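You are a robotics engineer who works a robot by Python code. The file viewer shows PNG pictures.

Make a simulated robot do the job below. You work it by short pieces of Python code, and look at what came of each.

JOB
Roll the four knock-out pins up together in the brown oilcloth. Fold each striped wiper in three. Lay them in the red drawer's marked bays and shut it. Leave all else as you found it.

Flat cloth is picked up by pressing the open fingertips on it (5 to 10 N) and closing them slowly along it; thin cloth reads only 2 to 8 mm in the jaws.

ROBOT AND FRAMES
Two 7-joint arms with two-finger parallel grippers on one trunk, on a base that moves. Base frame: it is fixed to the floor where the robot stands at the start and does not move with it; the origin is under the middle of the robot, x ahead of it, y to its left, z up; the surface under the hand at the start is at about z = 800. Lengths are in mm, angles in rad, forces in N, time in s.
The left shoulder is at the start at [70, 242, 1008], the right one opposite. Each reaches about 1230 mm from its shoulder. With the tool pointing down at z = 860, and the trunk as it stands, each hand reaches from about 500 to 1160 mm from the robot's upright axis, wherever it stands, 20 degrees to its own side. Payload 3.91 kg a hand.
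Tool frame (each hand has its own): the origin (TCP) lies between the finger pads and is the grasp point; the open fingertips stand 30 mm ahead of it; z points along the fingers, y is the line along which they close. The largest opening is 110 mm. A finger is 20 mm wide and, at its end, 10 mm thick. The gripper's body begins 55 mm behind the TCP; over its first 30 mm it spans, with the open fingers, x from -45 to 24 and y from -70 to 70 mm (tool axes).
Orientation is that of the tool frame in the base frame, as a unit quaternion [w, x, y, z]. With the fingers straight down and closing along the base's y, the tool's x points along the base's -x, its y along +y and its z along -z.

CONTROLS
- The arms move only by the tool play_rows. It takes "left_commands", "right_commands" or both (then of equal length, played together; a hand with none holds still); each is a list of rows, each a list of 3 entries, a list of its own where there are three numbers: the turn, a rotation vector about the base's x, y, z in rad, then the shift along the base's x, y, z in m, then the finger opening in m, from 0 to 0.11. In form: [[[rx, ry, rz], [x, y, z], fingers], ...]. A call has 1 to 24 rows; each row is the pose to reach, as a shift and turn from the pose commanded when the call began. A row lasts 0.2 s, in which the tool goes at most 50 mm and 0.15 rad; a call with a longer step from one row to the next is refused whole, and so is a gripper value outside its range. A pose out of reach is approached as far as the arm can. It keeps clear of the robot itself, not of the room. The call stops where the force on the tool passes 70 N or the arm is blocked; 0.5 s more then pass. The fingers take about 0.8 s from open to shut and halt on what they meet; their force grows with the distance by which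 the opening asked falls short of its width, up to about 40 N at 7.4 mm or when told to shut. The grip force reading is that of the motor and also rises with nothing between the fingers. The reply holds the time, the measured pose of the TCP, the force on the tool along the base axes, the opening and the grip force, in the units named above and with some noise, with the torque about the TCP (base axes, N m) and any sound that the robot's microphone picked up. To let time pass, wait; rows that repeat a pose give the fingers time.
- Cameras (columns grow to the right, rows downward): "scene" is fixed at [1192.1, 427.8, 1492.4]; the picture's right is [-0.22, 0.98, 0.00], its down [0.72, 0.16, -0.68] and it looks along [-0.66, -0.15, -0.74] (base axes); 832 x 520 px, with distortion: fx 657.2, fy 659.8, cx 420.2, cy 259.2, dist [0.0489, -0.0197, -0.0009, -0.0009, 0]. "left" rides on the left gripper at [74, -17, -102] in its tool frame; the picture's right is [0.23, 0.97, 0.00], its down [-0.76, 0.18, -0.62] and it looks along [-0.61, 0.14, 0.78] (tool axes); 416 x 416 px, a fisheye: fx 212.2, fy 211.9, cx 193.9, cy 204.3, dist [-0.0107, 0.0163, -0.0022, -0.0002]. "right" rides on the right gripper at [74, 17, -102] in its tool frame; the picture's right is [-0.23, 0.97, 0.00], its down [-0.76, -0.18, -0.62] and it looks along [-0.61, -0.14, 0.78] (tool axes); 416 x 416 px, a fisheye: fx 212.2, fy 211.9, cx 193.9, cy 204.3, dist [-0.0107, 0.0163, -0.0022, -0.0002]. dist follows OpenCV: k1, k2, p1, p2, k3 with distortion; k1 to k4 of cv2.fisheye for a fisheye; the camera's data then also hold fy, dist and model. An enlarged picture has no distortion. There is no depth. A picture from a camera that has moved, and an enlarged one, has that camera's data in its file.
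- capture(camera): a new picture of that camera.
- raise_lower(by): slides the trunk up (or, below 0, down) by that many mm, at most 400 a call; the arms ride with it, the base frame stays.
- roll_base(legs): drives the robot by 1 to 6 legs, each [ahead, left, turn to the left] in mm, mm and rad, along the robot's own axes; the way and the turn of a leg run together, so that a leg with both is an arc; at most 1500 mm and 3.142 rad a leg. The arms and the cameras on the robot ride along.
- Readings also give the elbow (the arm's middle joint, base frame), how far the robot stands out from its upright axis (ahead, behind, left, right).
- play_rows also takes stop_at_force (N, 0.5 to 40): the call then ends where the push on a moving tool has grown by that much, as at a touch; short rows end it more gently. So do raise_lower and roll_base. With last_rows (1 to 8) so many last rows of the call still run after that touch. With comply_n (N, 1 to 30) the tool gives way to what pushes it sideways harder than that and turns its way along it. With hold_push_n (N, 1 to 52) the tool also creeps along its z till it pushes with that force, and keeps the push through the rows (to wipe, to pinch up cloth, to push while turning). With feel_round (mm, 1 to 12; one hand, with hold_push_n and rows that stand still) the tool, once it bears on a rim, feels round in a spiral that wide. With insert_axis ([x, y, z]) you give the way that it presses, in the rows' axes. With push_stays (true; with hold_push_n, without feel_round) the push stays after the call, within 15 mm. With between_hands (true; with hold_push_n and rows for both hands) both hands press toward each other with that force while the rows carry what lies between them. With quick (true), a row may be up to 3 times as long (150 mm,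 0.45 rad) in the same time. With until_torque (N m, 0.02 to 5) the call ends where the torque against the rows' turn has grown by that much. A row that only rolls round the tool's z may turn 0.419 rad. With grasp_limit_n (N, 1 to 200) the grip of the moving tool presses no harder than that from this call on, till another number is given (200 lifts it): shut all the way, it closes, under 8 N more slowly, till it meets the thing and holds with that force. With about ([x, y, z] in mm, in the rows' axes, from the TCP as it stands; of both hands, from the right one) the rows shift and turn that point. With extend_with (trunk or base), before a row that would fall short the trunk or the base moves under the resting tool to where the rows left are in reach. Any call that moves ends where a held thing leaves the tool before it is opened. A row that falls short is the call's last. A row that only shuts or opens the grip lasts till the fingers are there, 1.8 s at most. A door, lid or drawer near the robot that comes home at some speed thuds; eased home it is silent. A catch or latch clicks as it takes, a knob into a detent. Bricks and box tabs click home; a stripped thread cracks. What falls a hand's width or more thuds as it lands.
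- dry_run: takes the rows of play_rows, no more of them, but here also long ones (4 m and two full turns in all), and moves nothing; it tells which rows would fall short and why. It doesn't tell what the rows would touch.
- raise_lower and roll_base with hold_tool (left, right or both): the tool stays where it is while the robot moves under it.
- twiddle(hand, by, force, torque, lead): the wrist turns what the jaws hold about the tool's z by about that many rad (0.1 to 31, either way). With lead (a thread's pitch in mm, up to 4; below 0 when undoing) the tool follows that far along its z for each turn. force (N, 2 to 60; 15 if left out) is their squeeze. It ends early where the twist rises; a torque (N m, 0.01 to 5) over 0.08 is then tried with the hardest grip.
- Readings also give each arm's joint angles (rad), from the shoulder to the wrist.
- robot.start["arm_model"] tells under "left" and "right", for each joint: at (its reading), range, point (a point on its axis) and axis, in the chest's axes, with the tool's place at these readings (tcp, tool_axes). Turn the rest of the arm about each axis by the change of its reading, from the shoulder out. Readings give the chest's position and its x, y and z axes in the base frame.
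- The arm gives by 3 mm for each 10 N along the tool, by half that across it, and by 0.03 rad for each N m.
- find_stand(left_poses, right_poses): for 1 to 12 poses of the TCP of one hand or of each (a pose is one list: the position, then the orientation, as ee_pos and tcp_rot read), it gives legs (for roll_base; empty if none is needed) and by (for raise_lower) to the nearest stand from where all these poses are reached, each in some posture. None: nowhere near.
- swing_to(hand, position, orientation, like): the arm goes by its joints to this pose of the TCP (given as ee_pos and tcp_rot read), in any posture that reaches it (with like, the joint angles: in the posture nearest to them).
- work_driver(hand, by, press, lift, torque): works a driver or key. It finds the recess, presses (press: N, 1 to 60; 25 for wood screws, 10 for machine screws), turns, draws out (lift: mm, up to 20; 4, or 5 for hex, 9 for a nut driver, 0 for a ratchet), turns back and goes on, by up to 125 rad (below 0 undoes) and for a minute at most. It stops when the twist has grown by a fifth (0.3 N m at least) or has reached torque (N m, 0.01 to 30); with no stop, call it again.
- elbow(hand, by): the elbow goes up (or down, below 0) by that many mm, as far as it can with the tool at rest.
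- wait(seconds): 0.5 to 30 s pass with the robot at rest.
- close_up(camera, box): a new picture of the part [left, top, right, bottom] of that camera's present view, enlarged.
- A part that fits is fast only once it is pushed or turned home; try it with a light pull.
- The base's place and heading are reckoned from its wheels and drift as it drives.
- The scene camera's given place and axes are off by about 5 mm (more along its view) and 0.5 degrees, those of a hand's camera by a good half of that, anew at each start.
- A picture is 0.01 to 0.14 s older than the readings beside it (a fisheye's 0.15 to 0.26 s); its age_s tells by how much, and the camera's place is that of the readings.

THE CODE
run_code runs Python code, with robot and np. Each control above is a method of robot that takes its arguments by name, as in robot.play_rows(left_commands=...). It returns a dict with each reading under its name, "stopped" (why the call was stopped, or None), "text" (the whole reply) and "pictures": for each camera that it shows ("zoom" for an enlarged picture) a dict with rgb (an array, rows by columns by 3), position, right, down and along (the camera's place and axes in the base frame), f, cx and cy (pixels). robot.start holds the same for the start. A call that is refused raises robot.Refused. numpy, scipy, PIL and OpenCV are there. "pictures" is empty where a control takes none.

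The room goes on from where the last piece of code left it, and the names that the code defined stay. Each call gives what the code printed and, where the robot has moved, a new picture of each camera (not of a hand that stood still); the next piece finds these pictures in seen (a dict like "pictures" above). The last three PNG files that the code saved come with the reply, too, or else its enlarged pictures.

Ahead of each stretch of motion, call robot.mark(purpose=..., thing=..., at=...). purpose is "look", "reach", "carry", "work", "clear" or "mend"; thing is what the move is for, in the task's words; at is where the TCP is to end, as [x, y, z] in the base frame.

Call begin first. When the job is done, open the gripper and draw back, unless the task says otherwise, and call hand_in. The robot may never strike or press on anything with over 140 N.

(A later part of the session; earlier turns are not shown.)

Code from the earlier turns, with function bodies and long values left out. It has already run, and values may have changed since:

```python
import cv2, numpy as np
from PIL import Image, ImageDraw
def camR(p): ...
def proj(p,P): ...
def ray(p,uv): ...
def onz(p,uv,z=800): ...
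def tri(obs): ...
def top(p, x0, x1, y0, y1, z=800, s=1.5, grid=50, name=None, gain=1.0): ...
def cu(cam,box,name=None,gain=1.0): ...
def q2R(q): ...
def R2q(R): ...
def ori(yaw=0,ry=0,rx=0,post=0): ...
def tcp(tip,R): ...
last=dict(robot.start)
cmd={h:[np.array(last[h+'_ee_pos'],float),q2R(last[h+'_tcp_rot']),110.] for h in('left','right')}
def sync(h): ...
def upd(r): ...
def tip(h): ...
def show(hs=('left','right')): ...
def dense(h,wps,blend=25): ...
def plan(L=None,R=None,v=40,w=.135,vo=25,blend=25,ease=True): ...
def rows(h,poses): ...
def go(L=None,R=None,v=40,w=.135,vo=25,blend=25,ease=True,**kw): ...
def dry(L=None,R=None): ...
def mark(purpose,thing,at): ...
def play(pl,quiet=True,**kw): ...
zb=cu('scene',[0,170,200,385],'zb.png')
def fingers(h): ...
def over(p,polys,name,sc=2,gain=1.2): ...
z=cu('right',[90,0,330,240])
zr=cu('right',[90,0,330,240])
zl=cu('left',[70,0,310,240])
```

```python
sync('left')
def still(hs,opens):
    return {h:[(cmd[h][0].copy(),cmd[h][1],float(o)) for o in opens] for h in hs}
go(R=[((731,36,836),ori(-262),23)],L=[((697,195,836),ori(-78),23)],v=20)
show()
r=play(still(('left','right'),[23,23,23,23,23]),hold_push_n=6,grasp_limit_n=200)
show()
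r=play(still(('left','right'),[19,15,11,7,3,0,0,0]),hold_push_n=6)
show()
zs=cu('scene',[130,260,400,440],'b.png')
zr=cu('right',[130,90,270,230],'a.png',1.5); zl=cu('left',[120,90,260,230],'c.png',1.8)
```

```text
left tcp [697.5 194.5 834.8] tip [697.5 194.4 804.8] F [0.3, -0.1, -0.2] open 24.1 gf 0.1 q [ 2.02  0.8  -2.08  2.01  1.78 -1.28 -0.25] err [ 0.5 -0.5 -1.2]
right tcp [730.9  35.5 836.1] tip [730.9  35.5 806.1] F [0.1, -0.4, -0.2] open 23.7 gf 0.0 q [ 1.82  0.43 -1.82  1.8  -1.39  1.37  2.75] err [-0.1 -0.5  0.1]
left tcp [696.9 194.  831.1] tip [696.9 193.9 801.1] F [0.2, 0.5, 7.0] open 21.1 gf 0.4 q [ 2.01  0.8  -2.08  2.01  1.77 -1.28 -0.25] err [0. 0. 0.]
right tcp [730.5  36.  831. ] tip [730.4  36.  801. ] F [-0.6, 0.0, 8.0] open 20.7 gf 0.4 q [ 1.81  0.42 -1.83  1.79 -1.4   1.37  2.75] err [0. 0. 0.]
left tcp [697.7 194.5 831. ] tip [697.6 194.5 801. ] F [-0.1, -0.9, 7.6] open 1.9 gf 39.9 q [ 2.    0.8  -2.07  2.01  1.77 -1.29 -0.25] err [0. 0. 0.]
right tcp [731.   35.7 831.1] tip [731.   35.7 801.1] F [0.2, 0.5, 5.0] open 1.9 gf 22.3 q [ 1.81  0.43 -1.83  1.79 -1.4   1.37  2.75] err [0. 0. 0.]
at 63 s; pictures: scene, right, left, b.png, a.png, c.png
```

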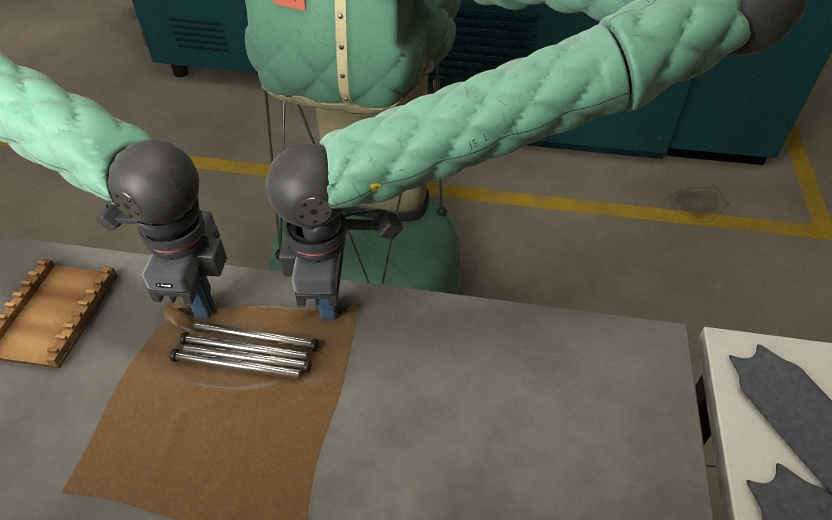

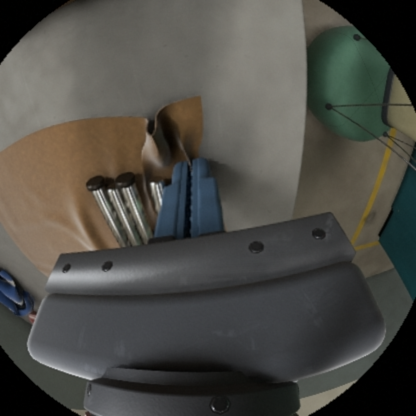

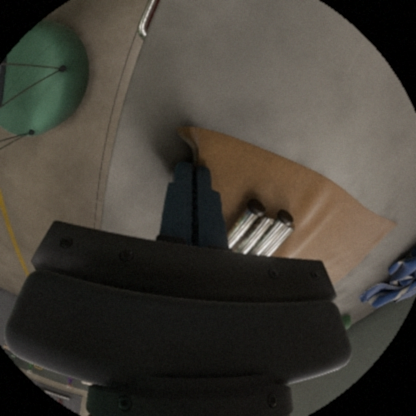

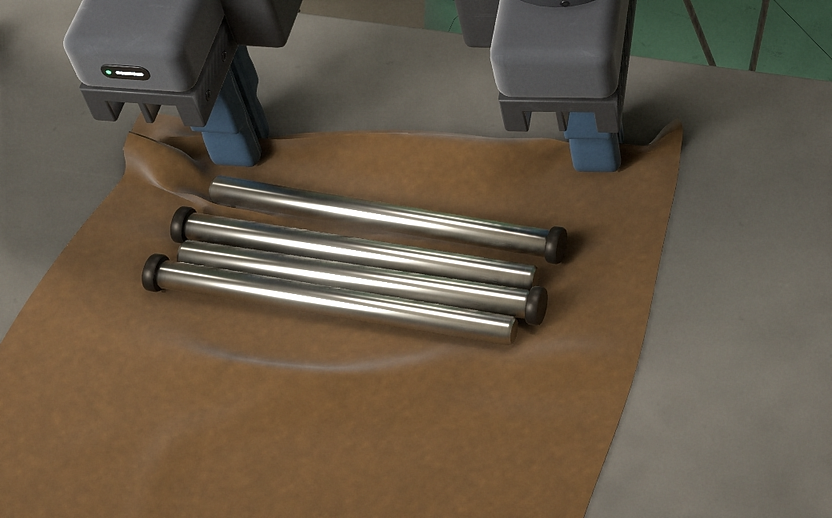

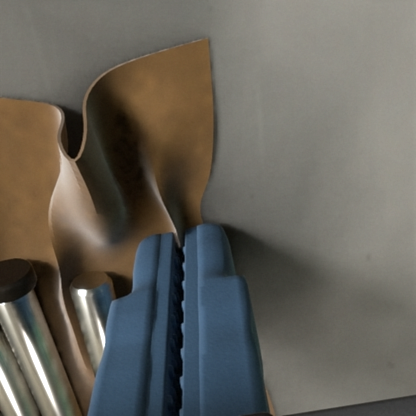

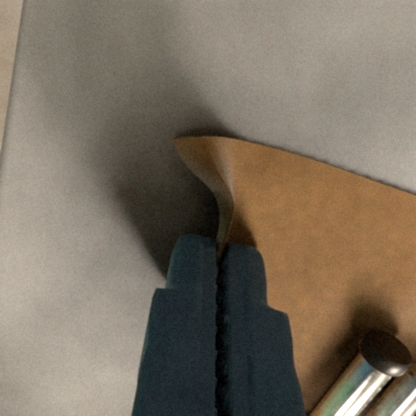

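```python
for t in (-40,-25,25,45,60):
  for x in (790,950):
    Rr=ori(90,t,0,2); Rl=ori(-90,t,0,2)
    print(t,x,end=': '); dry(R=[(tcp((x,50,830),Rr),Rr)],L=[(tcp((x,180,830),Rl),Rl)])
```

```text
-40 790: every row is in reach
-40 950: every row is in reach
-25 790: every row is in reach
-25 950: every row is in reach
25 790: every row is in reach
25 950: every row is in reach
45 790: every row is in reach
45 950: left hand would fall short: row 1 (row 1: joint 3, 6 at its end (1 is at the shoulder); short by 14.0 mm and 0.035 rad; no clear posture reaches the last pose from here; it does with the base 100.0 mm ahead and 0.0 to the left; it does with the tool turned by [0.017, -0.524, 0.0] rad about the base axes; with extend_with the robot looks for a place from which the rows are in reach)
right hand would fall short: row 1 (row 1: joint 3, 6 at its end (1 is at the shoulder); short by 31.0 mm and 0.105 rad; no clear posture reaches the last pose from here; it does with the base 200.0 mm ahead and 0.0 to the left; with extend_with the robot looks for a place from which the rows are in reach)
60 790: every row is in reach
60 950: left hand would fall short: row 1 (row 1: joint 3, 6 at its end (1 is at the shoulder); short by 54.0 mm and 0.209 rad; no clear posture reaches the last pose from here; it does with the base 200.0 mm ahead and 0.0 to the left; with extend_with the robot looks for a place from which the rows are in reach)
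right hand would fall short: row 1 (row 1: joint 3, 6 at its end (1 is at the shoulder); short by 63.0 mm and 0.279 rad; no clear posture reaches the last pose from here; it does with the base 200.0 mm ahead and 0.0 to the left; with extend_with the robot looks for a place from which the rows are in reach)
at 63 s; pictures: scene
```

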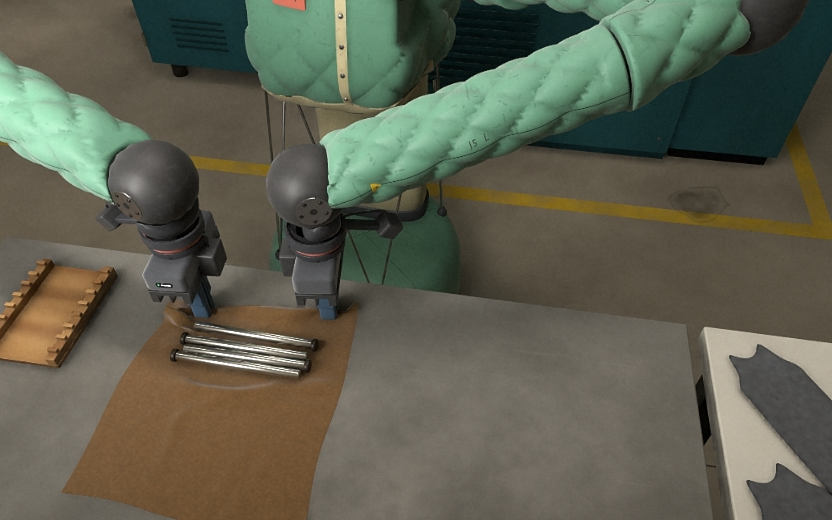

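```python
def T(tp,R,o=None): return (tcp(tp,R),R,o)
def RR(t=0,y=2): return ori(90,t,0,y)
def RL(t=0,y=2): return ori(-90,t,0,y)
mark('work','fold the oilcloth flap over the pins',(770,37,890))
go(R=[T((718,36,814),RR(0,5)),T((724,36,840),RR(5,3)),T((755,37,863),RR(15,2))],
   L=[T((706,198,816),RL(0,6)),T((716,201,843),RL(5,3)),T((749,202,867),RL(15,2))],v=10,grasp_limit_n=200)
show()
zs=cu('scene',[130,260,400,440],'b.png')
zr=cu('right',[80,70,270,260],'a.png',1.5); zl=cu('left',[120,70,310,260],'c.png',1.8)
```

```text
left tcp [755.9 202.4 894.2] tip [748.2 202.1 865.2] F [0.9, -1.8, -0.9] open 1.9 gf 39.9 q [ 1.99  0.72 -2.    1.74  2.06 -1.53 -0.63] err [-0.9  0.1 -1.8]
right tcp [762.7  37.4 889.5] tip [755.   37.1 860.5] F [0.2, 1.5, -0.9] open 1.9 gf 21.3 q [ 1.81  0.38 -1.76  1.58 -1.12  1.58  2.7 ] err [-0.1  0.1 -2.5]
at 66 s; pictures: scene, right, left, b.png, a.png, c.png
```

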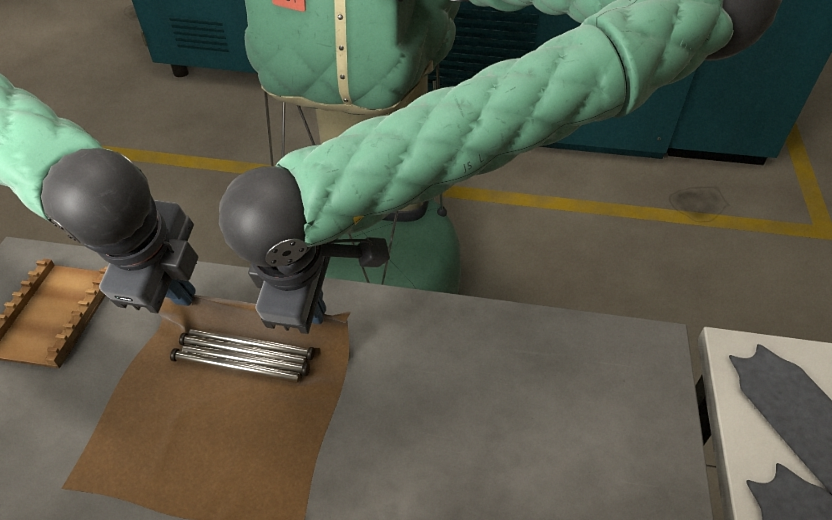

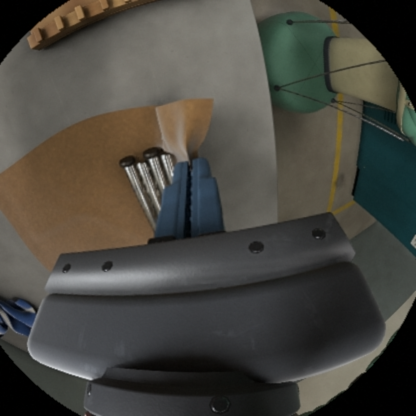

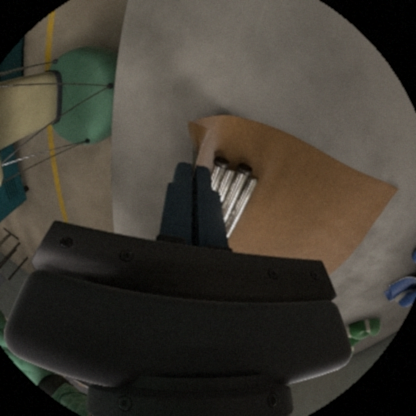

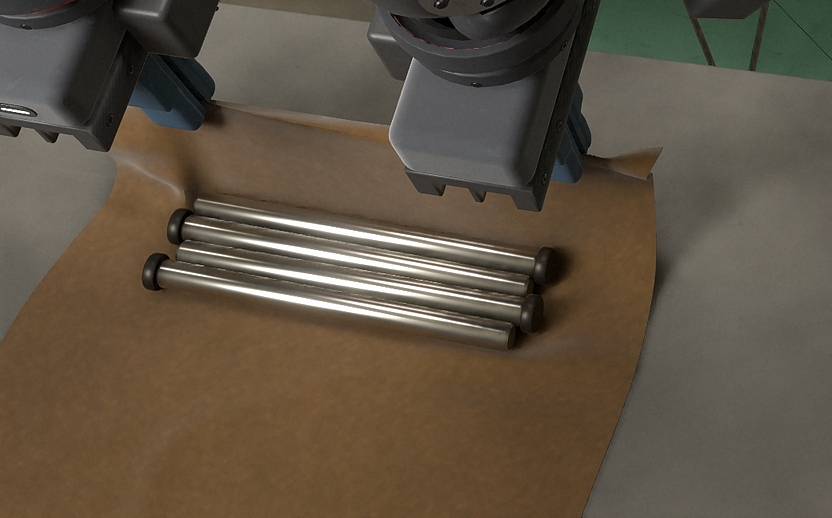

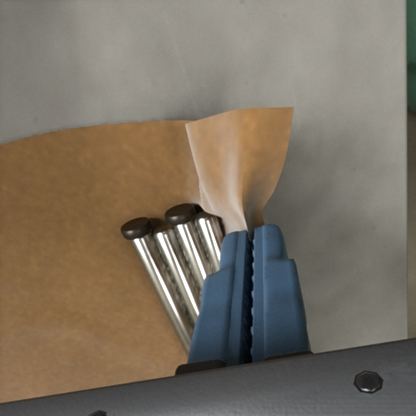

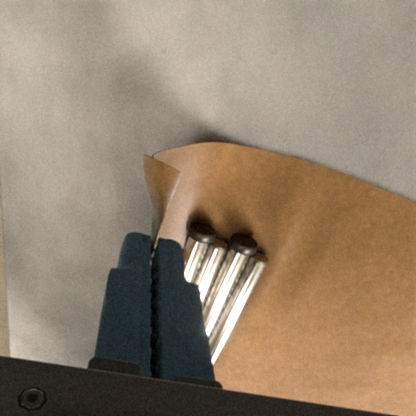

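```python
sync('left');sync('right')
go(R=[T((780,38,873),RR(25,2)),T((808,39,860),RR(35,2))],
   L=[T((774,202,876),RL(25,2)),T((803,203,862),RL(35,2))],v=8)
show()
zs=cu('scene',[130,260,400,440],'b.png')
zr=cu('right',[80,70,270,260],'a.png',1.5); zl=cu('left',[120,70,310,260],'c.png',1.8)
```

```text
left tcp [820.5 203.3 886.5] tip [803.4 202.6 861.9] F [0.5, -1.0, -0.1] open 1.9 gf 39.7 q [ 1.88  0.57 -1.99  1.38  2.29 -1.82 -0.8 ] err [ 0.3 -0.3 -0.1]
right tcp [825.2  39.3 884.5] tip [808.   38.8 859.9] F [-0.2, 0.5, -0.2] open 1.9 gf 21.7 q [ 1.76  0.24 -1.82  1.21 -0.85  1.82  2.5 ] err [ 0.  -0.3 -0.1]
at 70 s; pictures: scene, right, left, b.png, a.png, c.png
```

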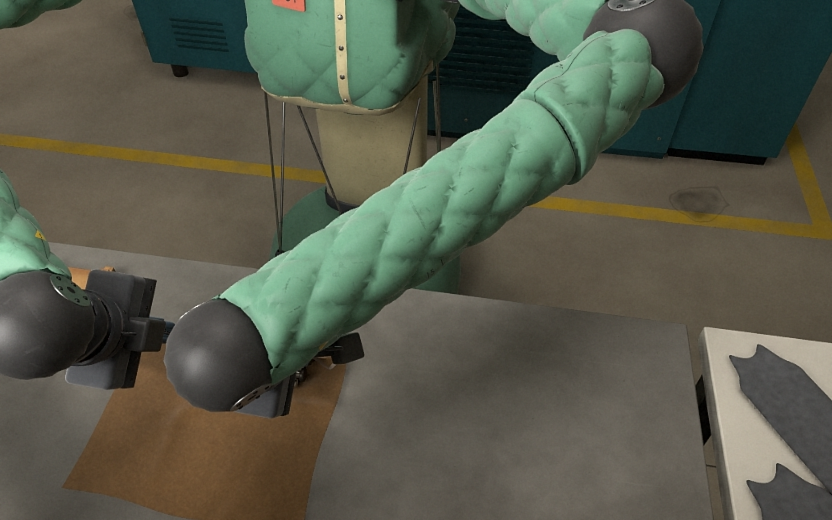

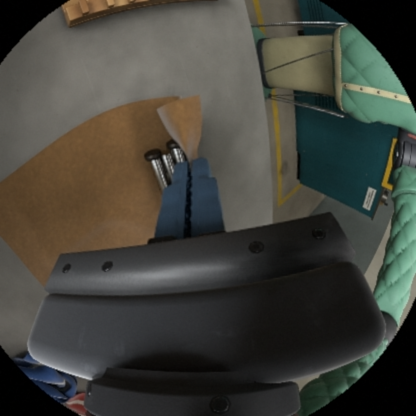

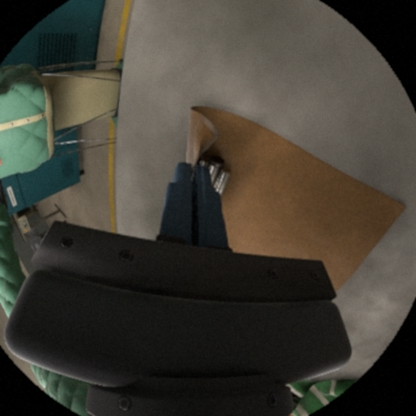

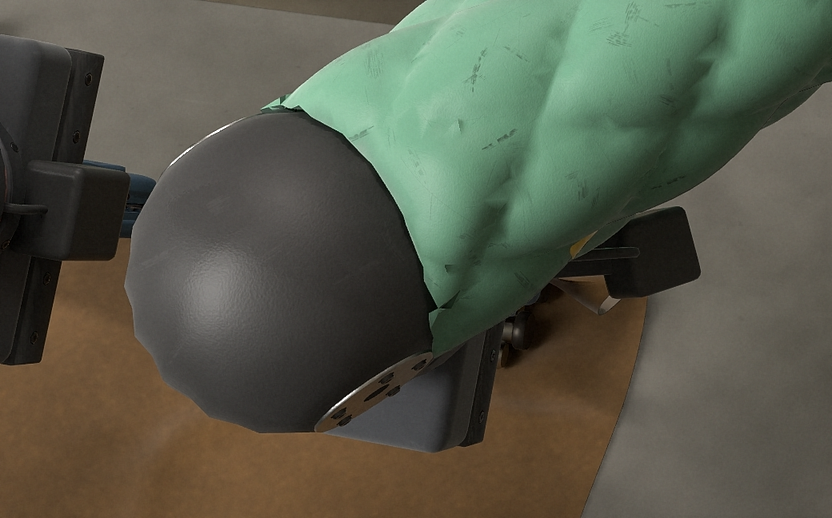

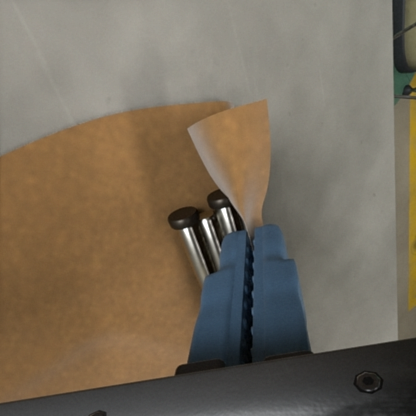

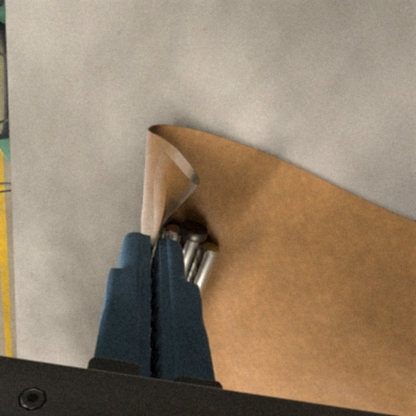

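```python
top(zr,740,880,-40,120,z=810,s=5,grid=10,name='a.png',gain=1.4)
top(zl,740,880,120,280,z=810,s=5,grid=10,name='c.png',gain=1.8)
print(onz(zr,[(184,217),(220,198)],811),onz(zl,[(209,246),(193,230)],810))
```

```text
[[817.4    34.006 811.   ]
 [795.627  32.647 811.   ]] [[808.54  189.302 810.   ]
 [796.746 192.875 810.   ]]
at 70 s; pictures: a.png, c.png
```

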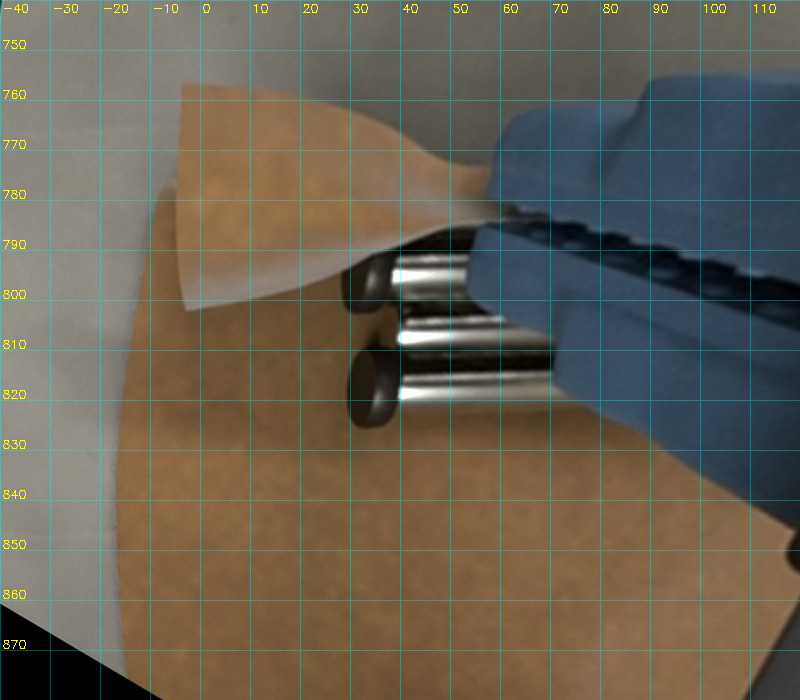

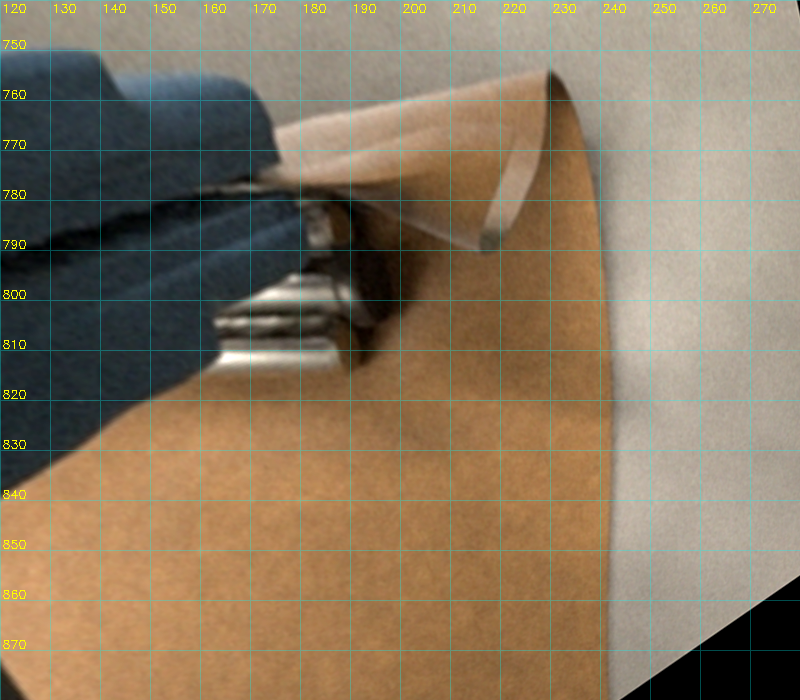

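```python
go(R=[T((826,39,840),RR(42,2)),T((834,39,816),RR(45,2))],
   L=[T((820,203,842),RL(42,2)),T((827,203,816),RL(45,2))],v=8)
show()
zr=cu('right',[80,70,270,260],'a.png',1.5); zl=cu('left',[120,70,310,260],'c.png',1.8)
```

```text
left tcp [848.7 203.6 836.5] tip [827.5 202.8 815.3] F [0.1, -1.2, -0.1] open 1.9 gf 40.2 q [ 1.78  0.49 -2.01  1.2   2.35 -1.94 -0.88] err [ 0.5 -0.1 -0.7]
right tcp [855.8  39.7 836.6] tip [834.6  38.9 815.4] F [-0.3, 0.6, 0.2] open 1.9 gf 21.3 q [ 1.7   0.14 -1.9   0.98 -0.74  1.95  2.39] err [ 0.6 -0.  -0.6]
at 77 s; pictures: scene, right, left, a.png, c.png
```

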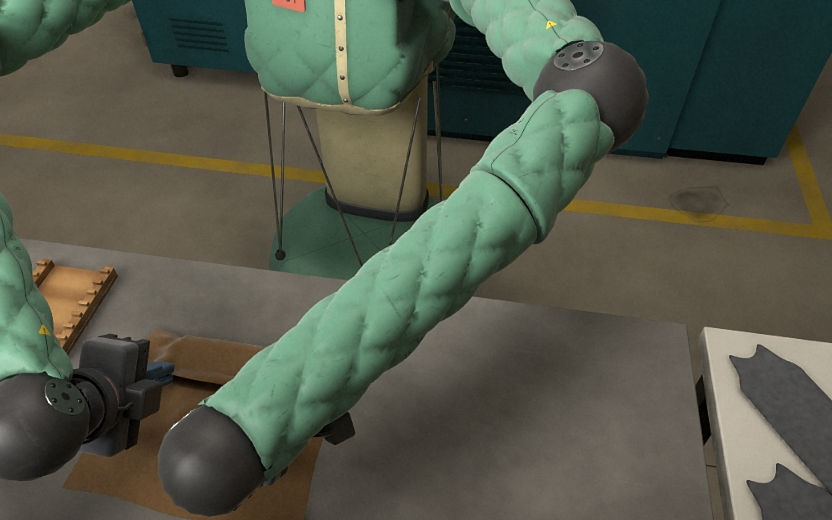

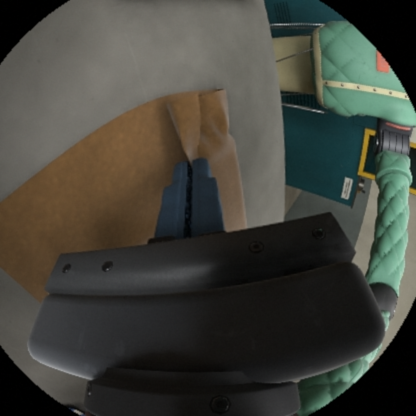

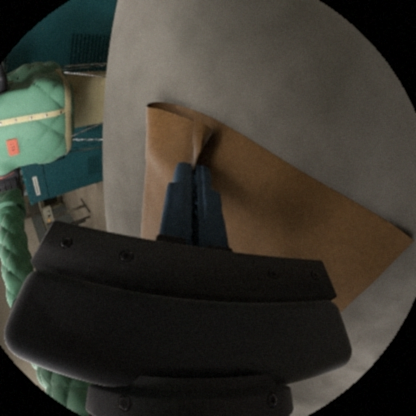

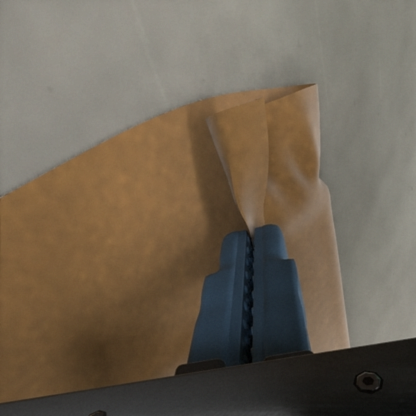

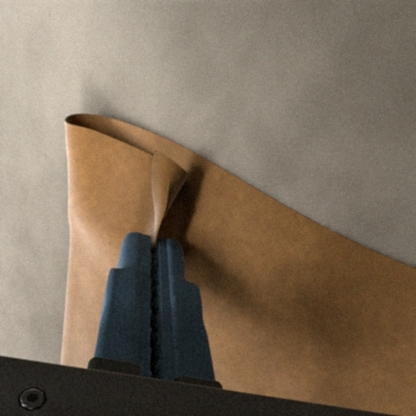

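```python
mark('reach','wrapped pins',(798,55,875))
go(R=[T((835,39,819),RR(45,2),14)],L=[T((828,203,819),RL(45,2),14)],vo=200)
go(R=[T((858,39,826),RR(42,2),16),T((840,50,862),RR(15,2),40),T((797,55,850),RR(-12,3),76)],
   L=[T((851,203,826),RL(42,2),16),T((835,188,862),RL(15,2),40),T((791,180,850),RL(-12,3),76)],v=25)
show()
zs=cu('scene',[130,290,400,470],'b.png')
zr=cu('right',[80,30,300,250],'a.png',1.5); zl=cu('left',[90,30,310,250],'c.png',1.8)
```

```text
left tcp [785.7 180.4 878.6] tip [791.9 180.7 849.2] F [0.0, 0.4, -0.5] open 76.2 gf 0.0 q [ 2.05  0.72 -2.06  1.89  1.66 -1.22 -0.42] err [ 0.9  0.7 -0.7]
right tcp [791.   54.8 878.6] tip [797.2  55.2 849.2] F [0.3, -0.7, -0.3] open 75.8 gf 0.1 q [ 2.01  0.34 -2.01  1.72 -1.4   1.17  2.83] err [ 0.2  0.1 -0.7]
at 80 s; pictures: scene, right, left, b.png, a.png, c.png
```

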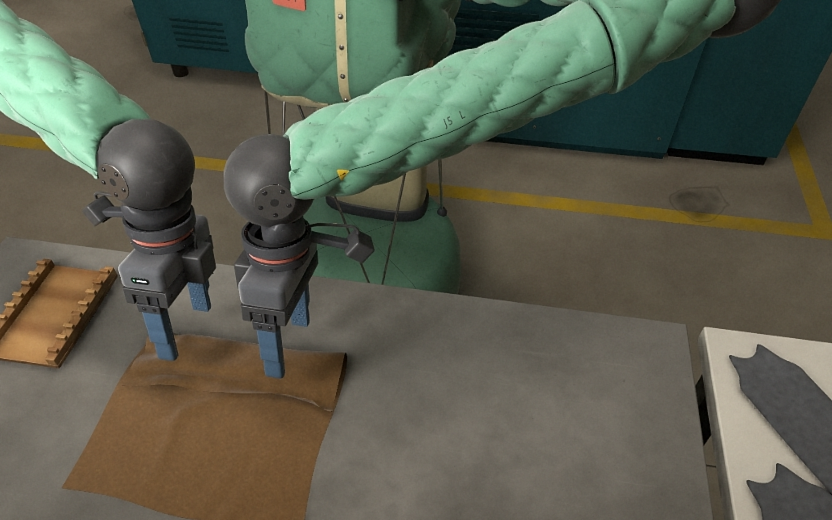

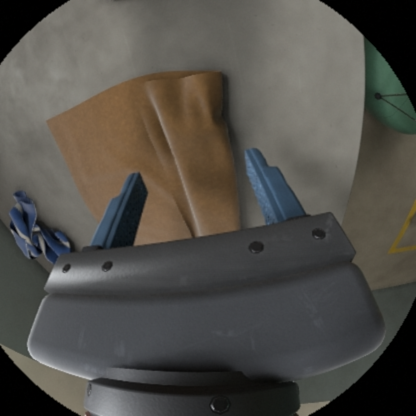

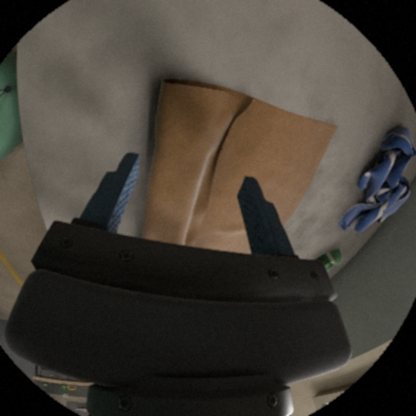

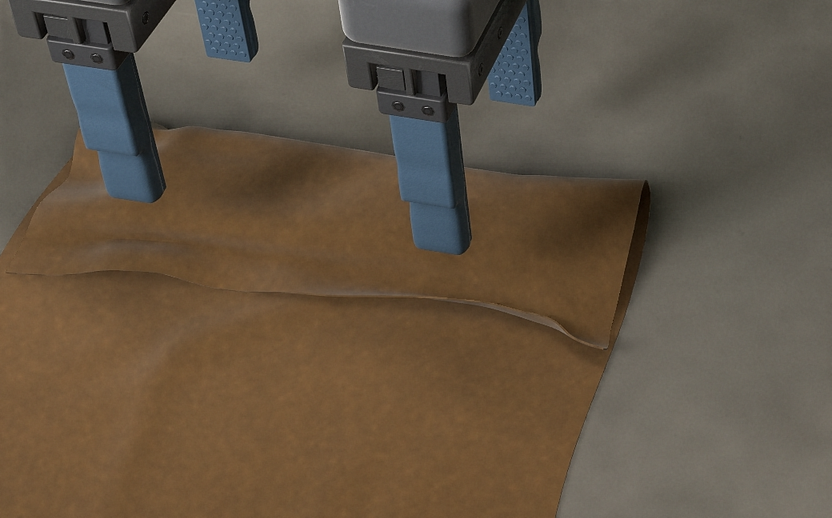

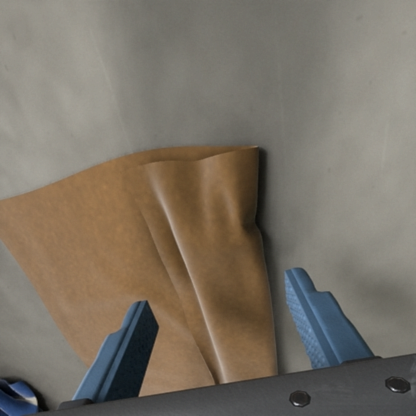

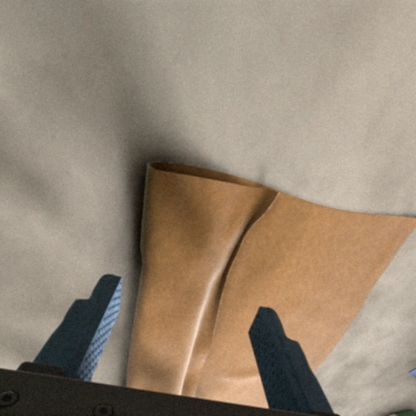

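```python
a=top(zr,740,900,-40,120,z=810,s=4,grid=10,gain=1.4)
c=top(zl,740,900,120,280,z=810,s=4,grid=10,gain=1.6)
Image.fromarray(np.hstack([a,c])).save('a.png')
over(zs,fingers('right')+fingers('left'),'b.png')
top(zs,740,900,-40,280,z=805,s=4,grid=10,gain=1.4,name='c.png')
cal_obs=[(zb,np.mean(np.array([[727,-152.6,866.6]]),0))]
zs_a=zs; F_a=fingers('right')+fingers('left')
```

```text
at 80 s; pictures: a.png, b.png, c.png
```

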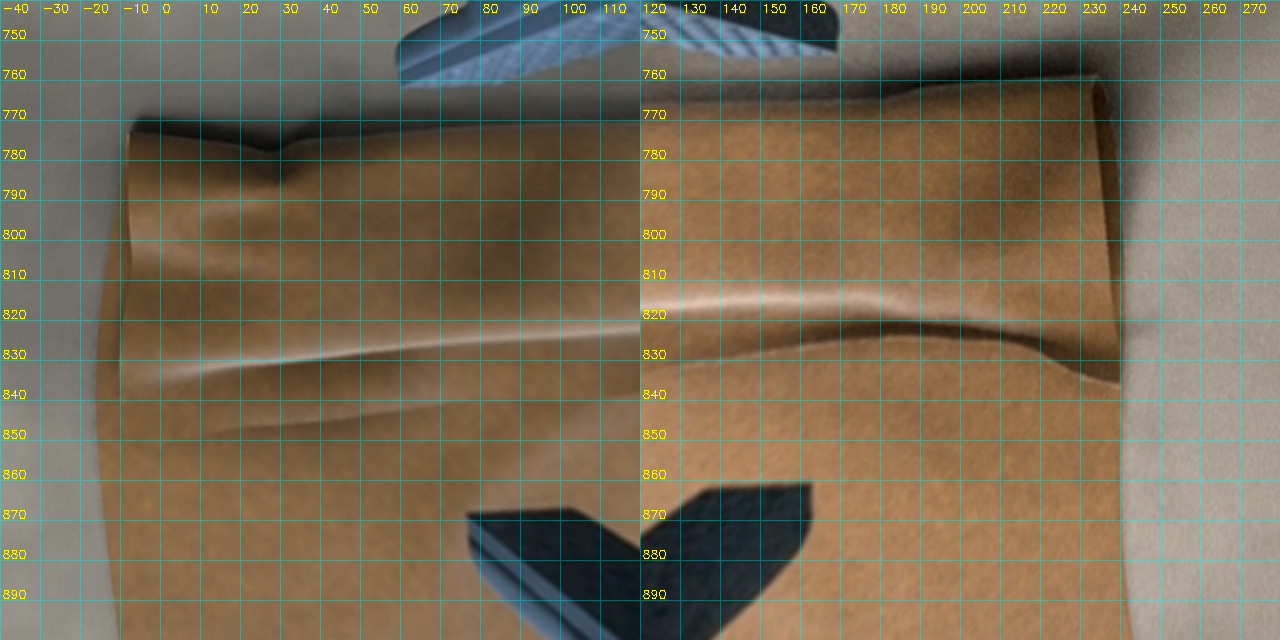

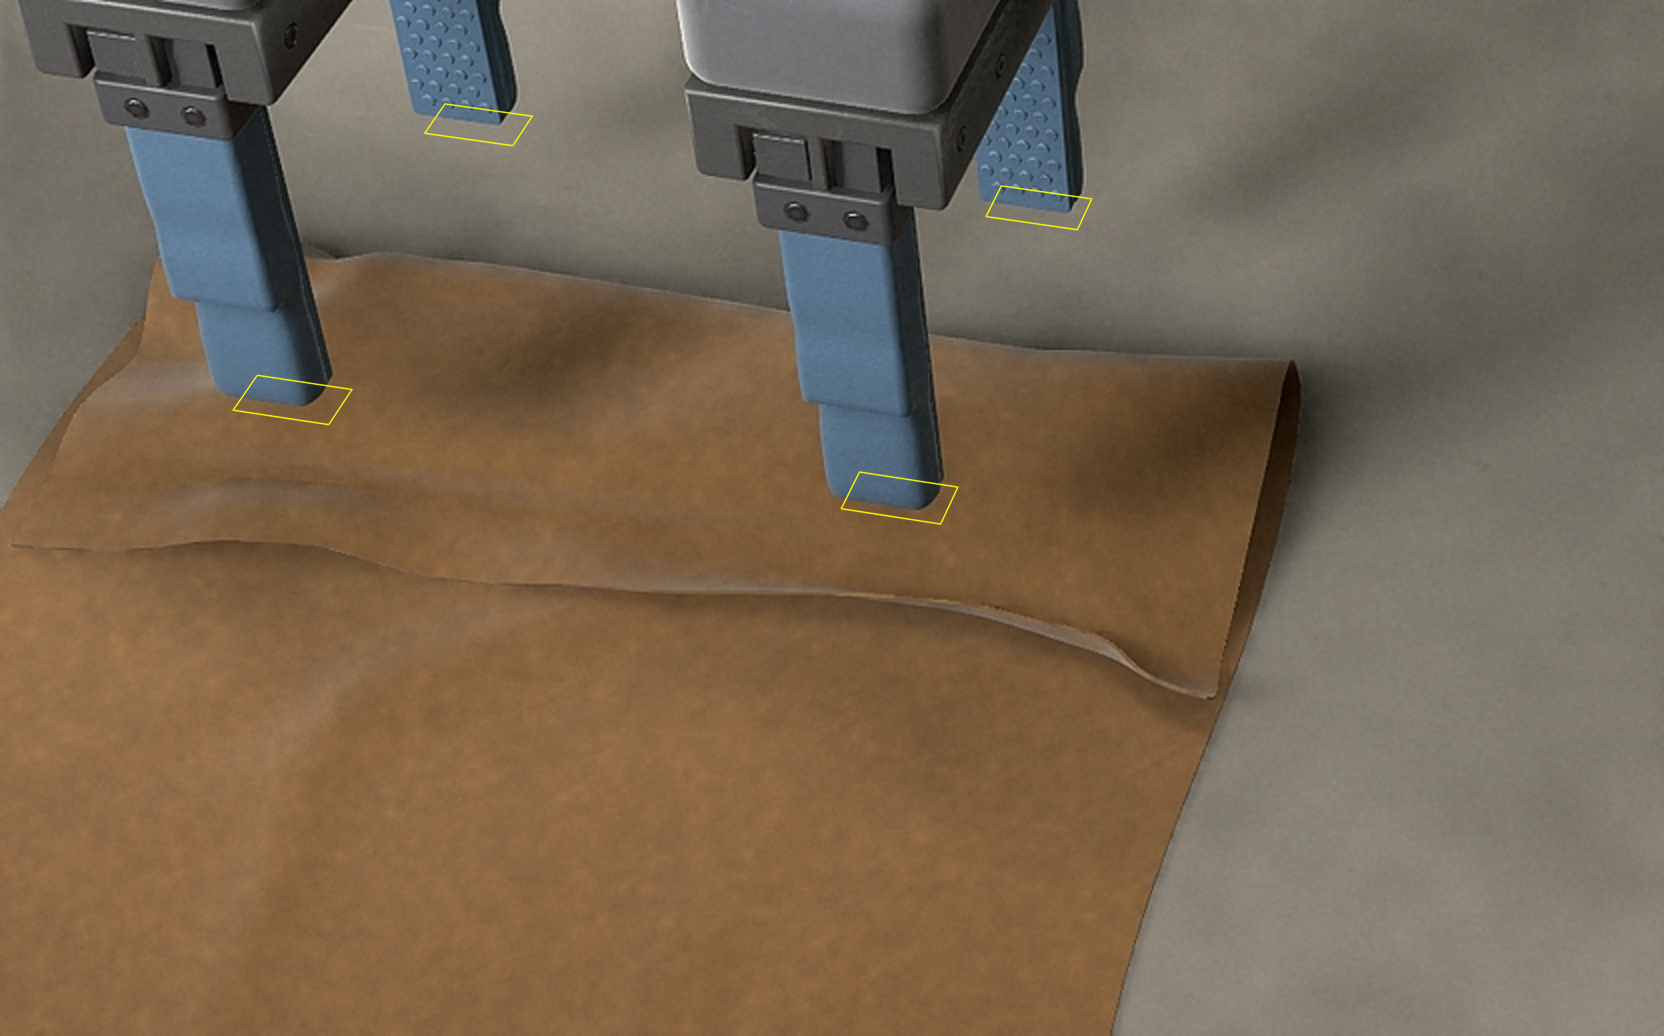

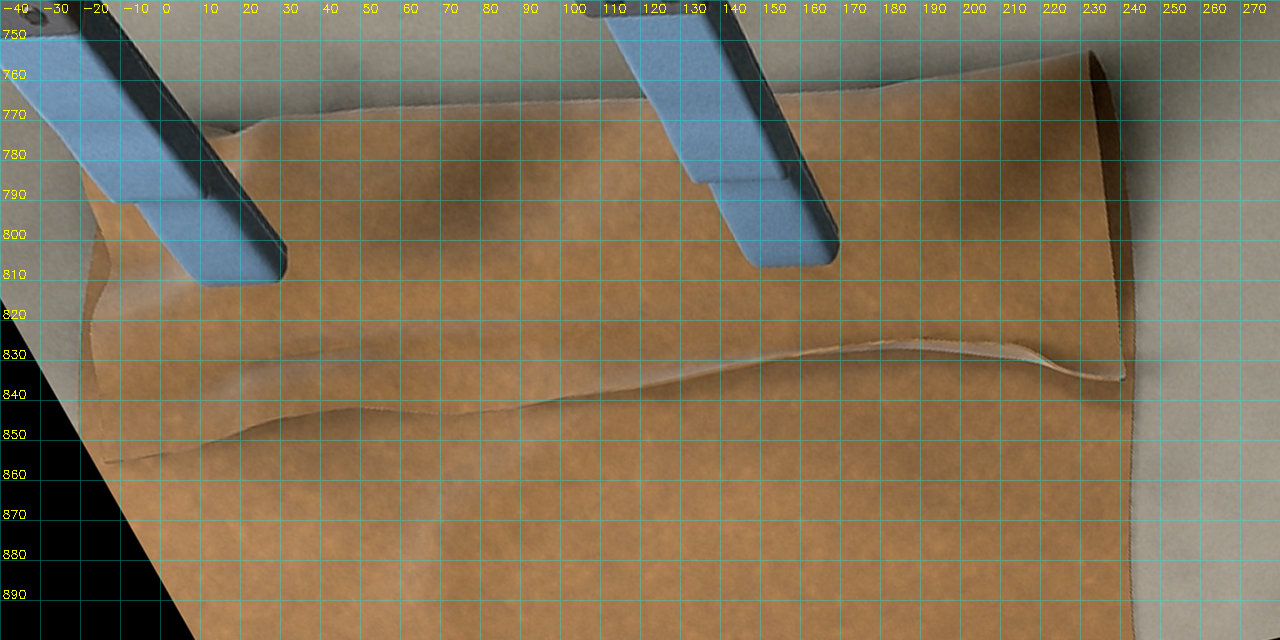

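```python
def fixs(p):
    q=dict(p); q['cx']=p['cx']-0.004*p['f']; q['cy']=p['cy']-0.0055*p['f']; return q
def sc(box,name=None,gain=1.0): return fixs(cu('scene',box,name,gain))
go(R=[T((797.5,55,832),RR(0,3.5),61)],grasp_limit_n=200)
go(R=[T((797.5,55,826),RR(0,3.5),61),T((797.5,55,806),RR(0,3.5),61)],L=[T((789.5,180,826),RL(0,3.5),61),T((789.5,180,806),RL(0,3.5),61)],v=[30,8])
show()
mark('work','roll the pins up in the oilcloth',(797.5,55,836))
go(R=[(None,None,46)],L=[(None,None,46)],vo=4,ease=False)
show()
go(R=[(None,None,29)],L=[(None,None,29)],vo=4,ease=False)
show()
zs=sc([130,290,400,470],'b.png')
zr=cu('right',[100,70,280,250],'a.png',1.5); zl=cu('left',[110,70,290,250],'c.png',1.8)
```

```text
left tcp [789.9 181.  836.2] tip [789.7 180.8 806.2] F [0.3, -0.2, -0.6] open 60.3 gf 0.0 q [ 1.97  0.69 -2.05  1.78  1.83 -1.29 -0.54] err [0.4 1.  0.2]
right tcp [797.5  55.3 835. ] tip [797.4  55.3 805. ] F [0.1, -0.1, 0.1] open 60.7 gf 0.0 q [ 1.92  0.31 -1.99  1.61 -1.24  1.26  2.68] err [ 0.   0.3 -1. ]
left tcp [790.  180.9 836.2] tip [789.9 180.8 806.2] F [1.1, -0.6, -0.2] open 48.5 gf 12.3 q [ 1.97  0.69 -2.05  1.78  1.83 -1.29 -0.53] err [0.5 0.9 0.2]
right tcp [797.6  55.2 835.6] tip [797.4  55.2 805.6] F [-0.6, 0.4, 0.7] open 48.5 gf 12.4 q [ 1.92  0.31 -1.99  1.6  -1.24  1.27  2.68] err [ 0.1  0.2 -0.4]
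stopped: stopped in row 2 (right hand): the held thing left the tool; the commanded pose is now the measured one
left tcp [789.8 180.1 836.4] tip [789.7 180.1 806.4] F [0.3, -0.1, -0.4] open 38.1 gf 0.1 q [ 1.98  0.68 -2.07  1.78  1.83 -1.29 -0.53] err [0. 0. 0.]
right tcp [798.   55.2 835.6] tip [797.9  55.2 805.6] F [-0.3, -0.2, 0.1] open 37.7 gf 0.1 q [ 1.92  0.31 -1.99  1.61 -1.24  1.26  2.68] err [0. 0. 0.]
STOPPED stopped in row 2 (right hand): the held thing left the tool; the commanded pose is now the measured one
at 86 s; pictures: scene, right, left, b.png, a.png, c.png
```

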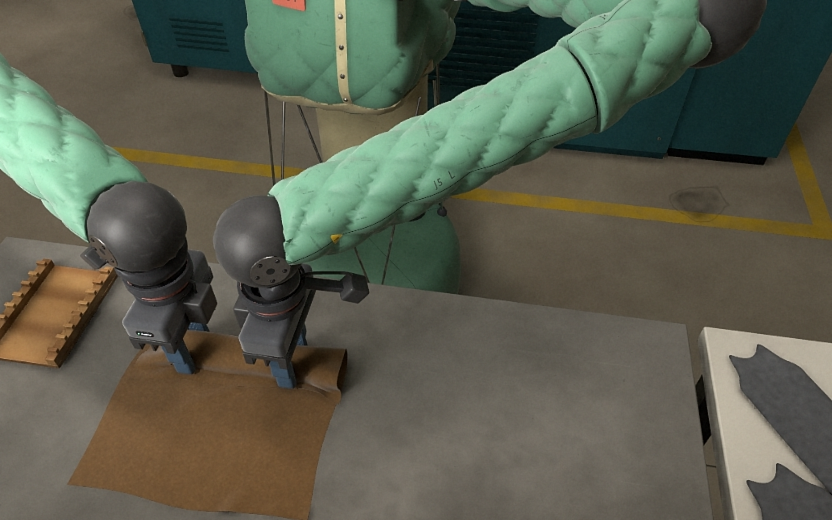

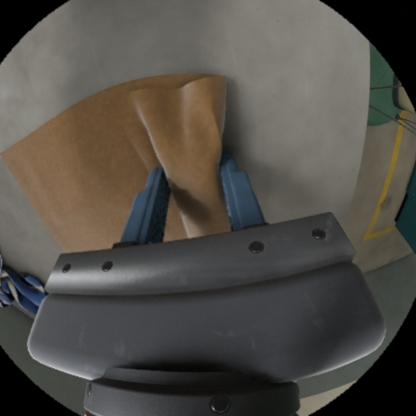

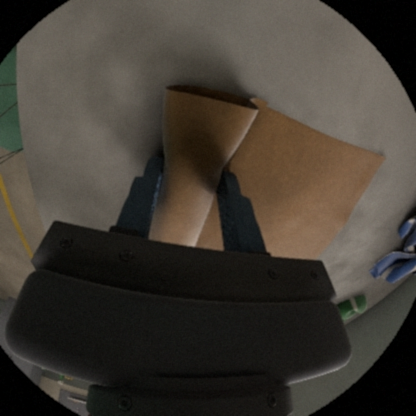

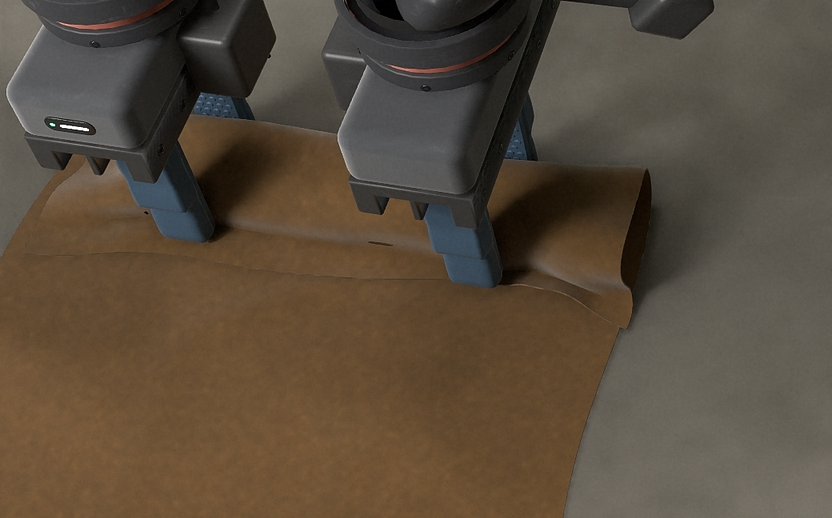

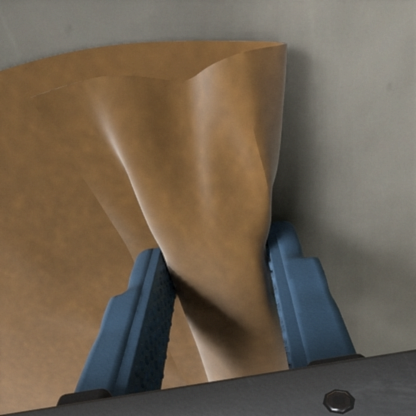

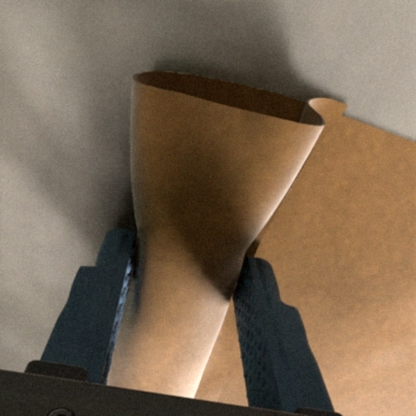

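```python
for h in cmd: cmd[h][2]=38
go(R=[(None,None,30)],L=[(None,None,30)],vo=4,ease=False)
show()
go(R=[(None,None,24)],L=[(None,None,24)],vo=3,ease=False)
show()
zs=sc([130,290,400,470],'b.png')
zr=cu('right',[100,70,280,250],'a.png',1.5); zl=cu('left',[110,70,290,250],'c.png',1.8)
```

```text
stopped: stopped in row 2 (left hand): the held thing left the tool; the commanded pose is now the measured one
left tcp [789.5 180.1 836.3] tip [789.4 180.1 806.3] F [0.7, -0.2, 0.4] open 28.9 gf 1.2 q [ 1.98  0.69 -2.07  1.78  1.83 -1.29 -0.53] err [0. 0. 0.]
right tcp [798.   55.3 836. ] tip [798.   55.3 806. ] F [-0.2, -0.3, -0.1] open 29.2 gf 3.6 q [ 1.92  0.31 -1.99  1.61 -1.25  1.26  2.68] err [0. 0. 0.]
STOPPED stopped in row 2 (left hand): the held thing left the tool; the commanded pose is now the measured one
left tcp [789.8 180.1 837.6] tip [789.7 180.  807.6] F [0.0, -0.4, 2.8] open 25.5 gf 7.9 q [ 1.98  0.69 -2.06  1.78  1.83 -1.29 -0.53] err [0.3 0.  1.3]
right tcp [798.2  55.5 836.9] tip [798.1  55.4 806.9] F [0.8, -0.5, 1.6] open 28.1 gf 21.8 q [ 1.92  0.31 -1.99  1.6  -1.24  1.27  2.68] err [0.2 0.2 0.9]
at 88 s; pictures: scene, right, left, b.png, a.png, c.png
```

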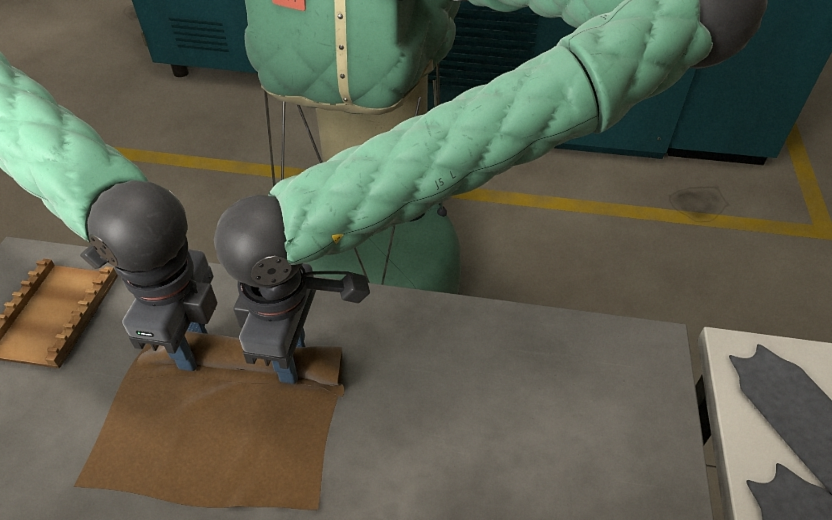

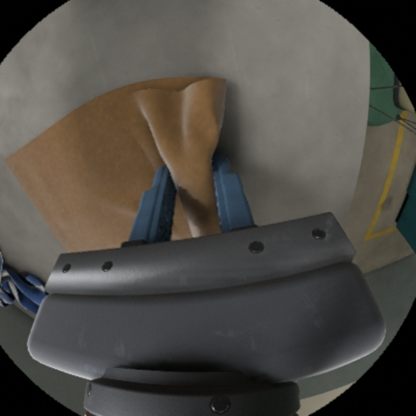

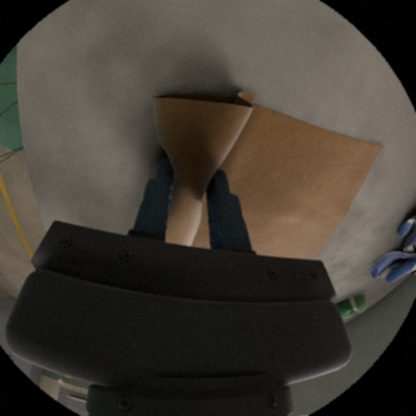

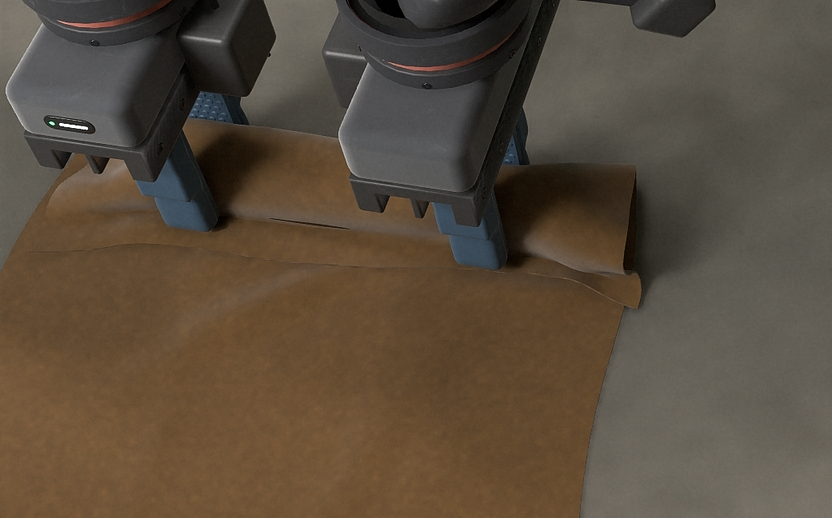

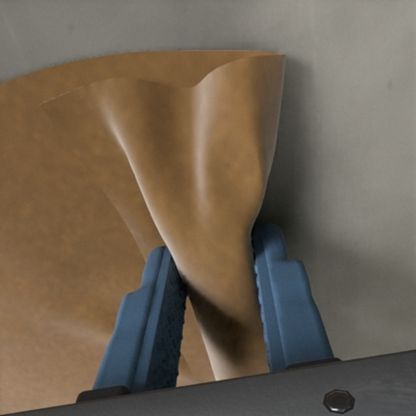

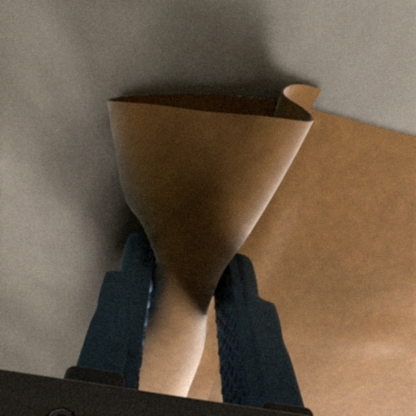

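```python
YAW=3.5
def RH(h,t,y=None): return (RR if h=='right' else RL)(t,YAW if y is None else y)
def pivot(h,cx,y,cz,t,o,cmdo):
    """pose whose front finger's outer tip corner is at (cx,cz)"""
    a=np.radians(t); d=o/2+10
    return T((cx-d*np.cos(a),y,cz+d*np.sin(a)),RH(h,t),cmdo)
go(L=[(None,None,20.5)],vo=200)
show(['left'])
oL=last['left_opening']; oR=last['right_opening']
go(R=[pivot('right',822-6*t/48,55.4,806+3*t/48,t,oR,24) for t in (12,24,36,48)],
   L=[pivot('left',812.5-4*t/48,180,806.5+2.5*t/48,t,oL,20.5) for t in (12,24,36,48)],w=.09,blend=0)
show()
zr=cu('right',[100,70,280,250],'a.png',1.5); zl=cu('left',[110,70,290,250],'c.png',1.8)
zs=sc([100,290,370,470],'b.png')
```

```text
left tcp [789.5 180.1 837.4] tip [789.3 179.9 807.4] F [0.1, 0.3, 1.8] open 24.8 gf 21.4 q [ 1.97  0.69 -2.06  1.78  1.83 -1.29 -0.53] err [0.  0.  1.1]
stopped: stopped in row 4 (left hand): the held thing left the tool; the commanded pose is now the measured one
left tcp [796.  180.7 841.7] tip [789.6 180.2 812.4] F [0.7, -0.1, -0.1] open 19.6 gf 0.7 q [ 1.93  0.65 -2.03  1.66  2.01 -1.44 -0.63] err [0. 0. 0.]
right tcp [802.8  55.6 839.2] tip [796.5  55.2 809.9] F [0.1, -0.2, -3.2] open 28.1 gf 20.8 q [ 1.87  0.28 -1.95  1.48 -1.08  1.42  2.57] err [0. 0. 0.]
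STOPPED stopped in row 4 (left hand): the held thing left the tool; the commanded pose is now the measured one
at 94 s; pictures: scene, right, left, a.png, c.png, b.png
```

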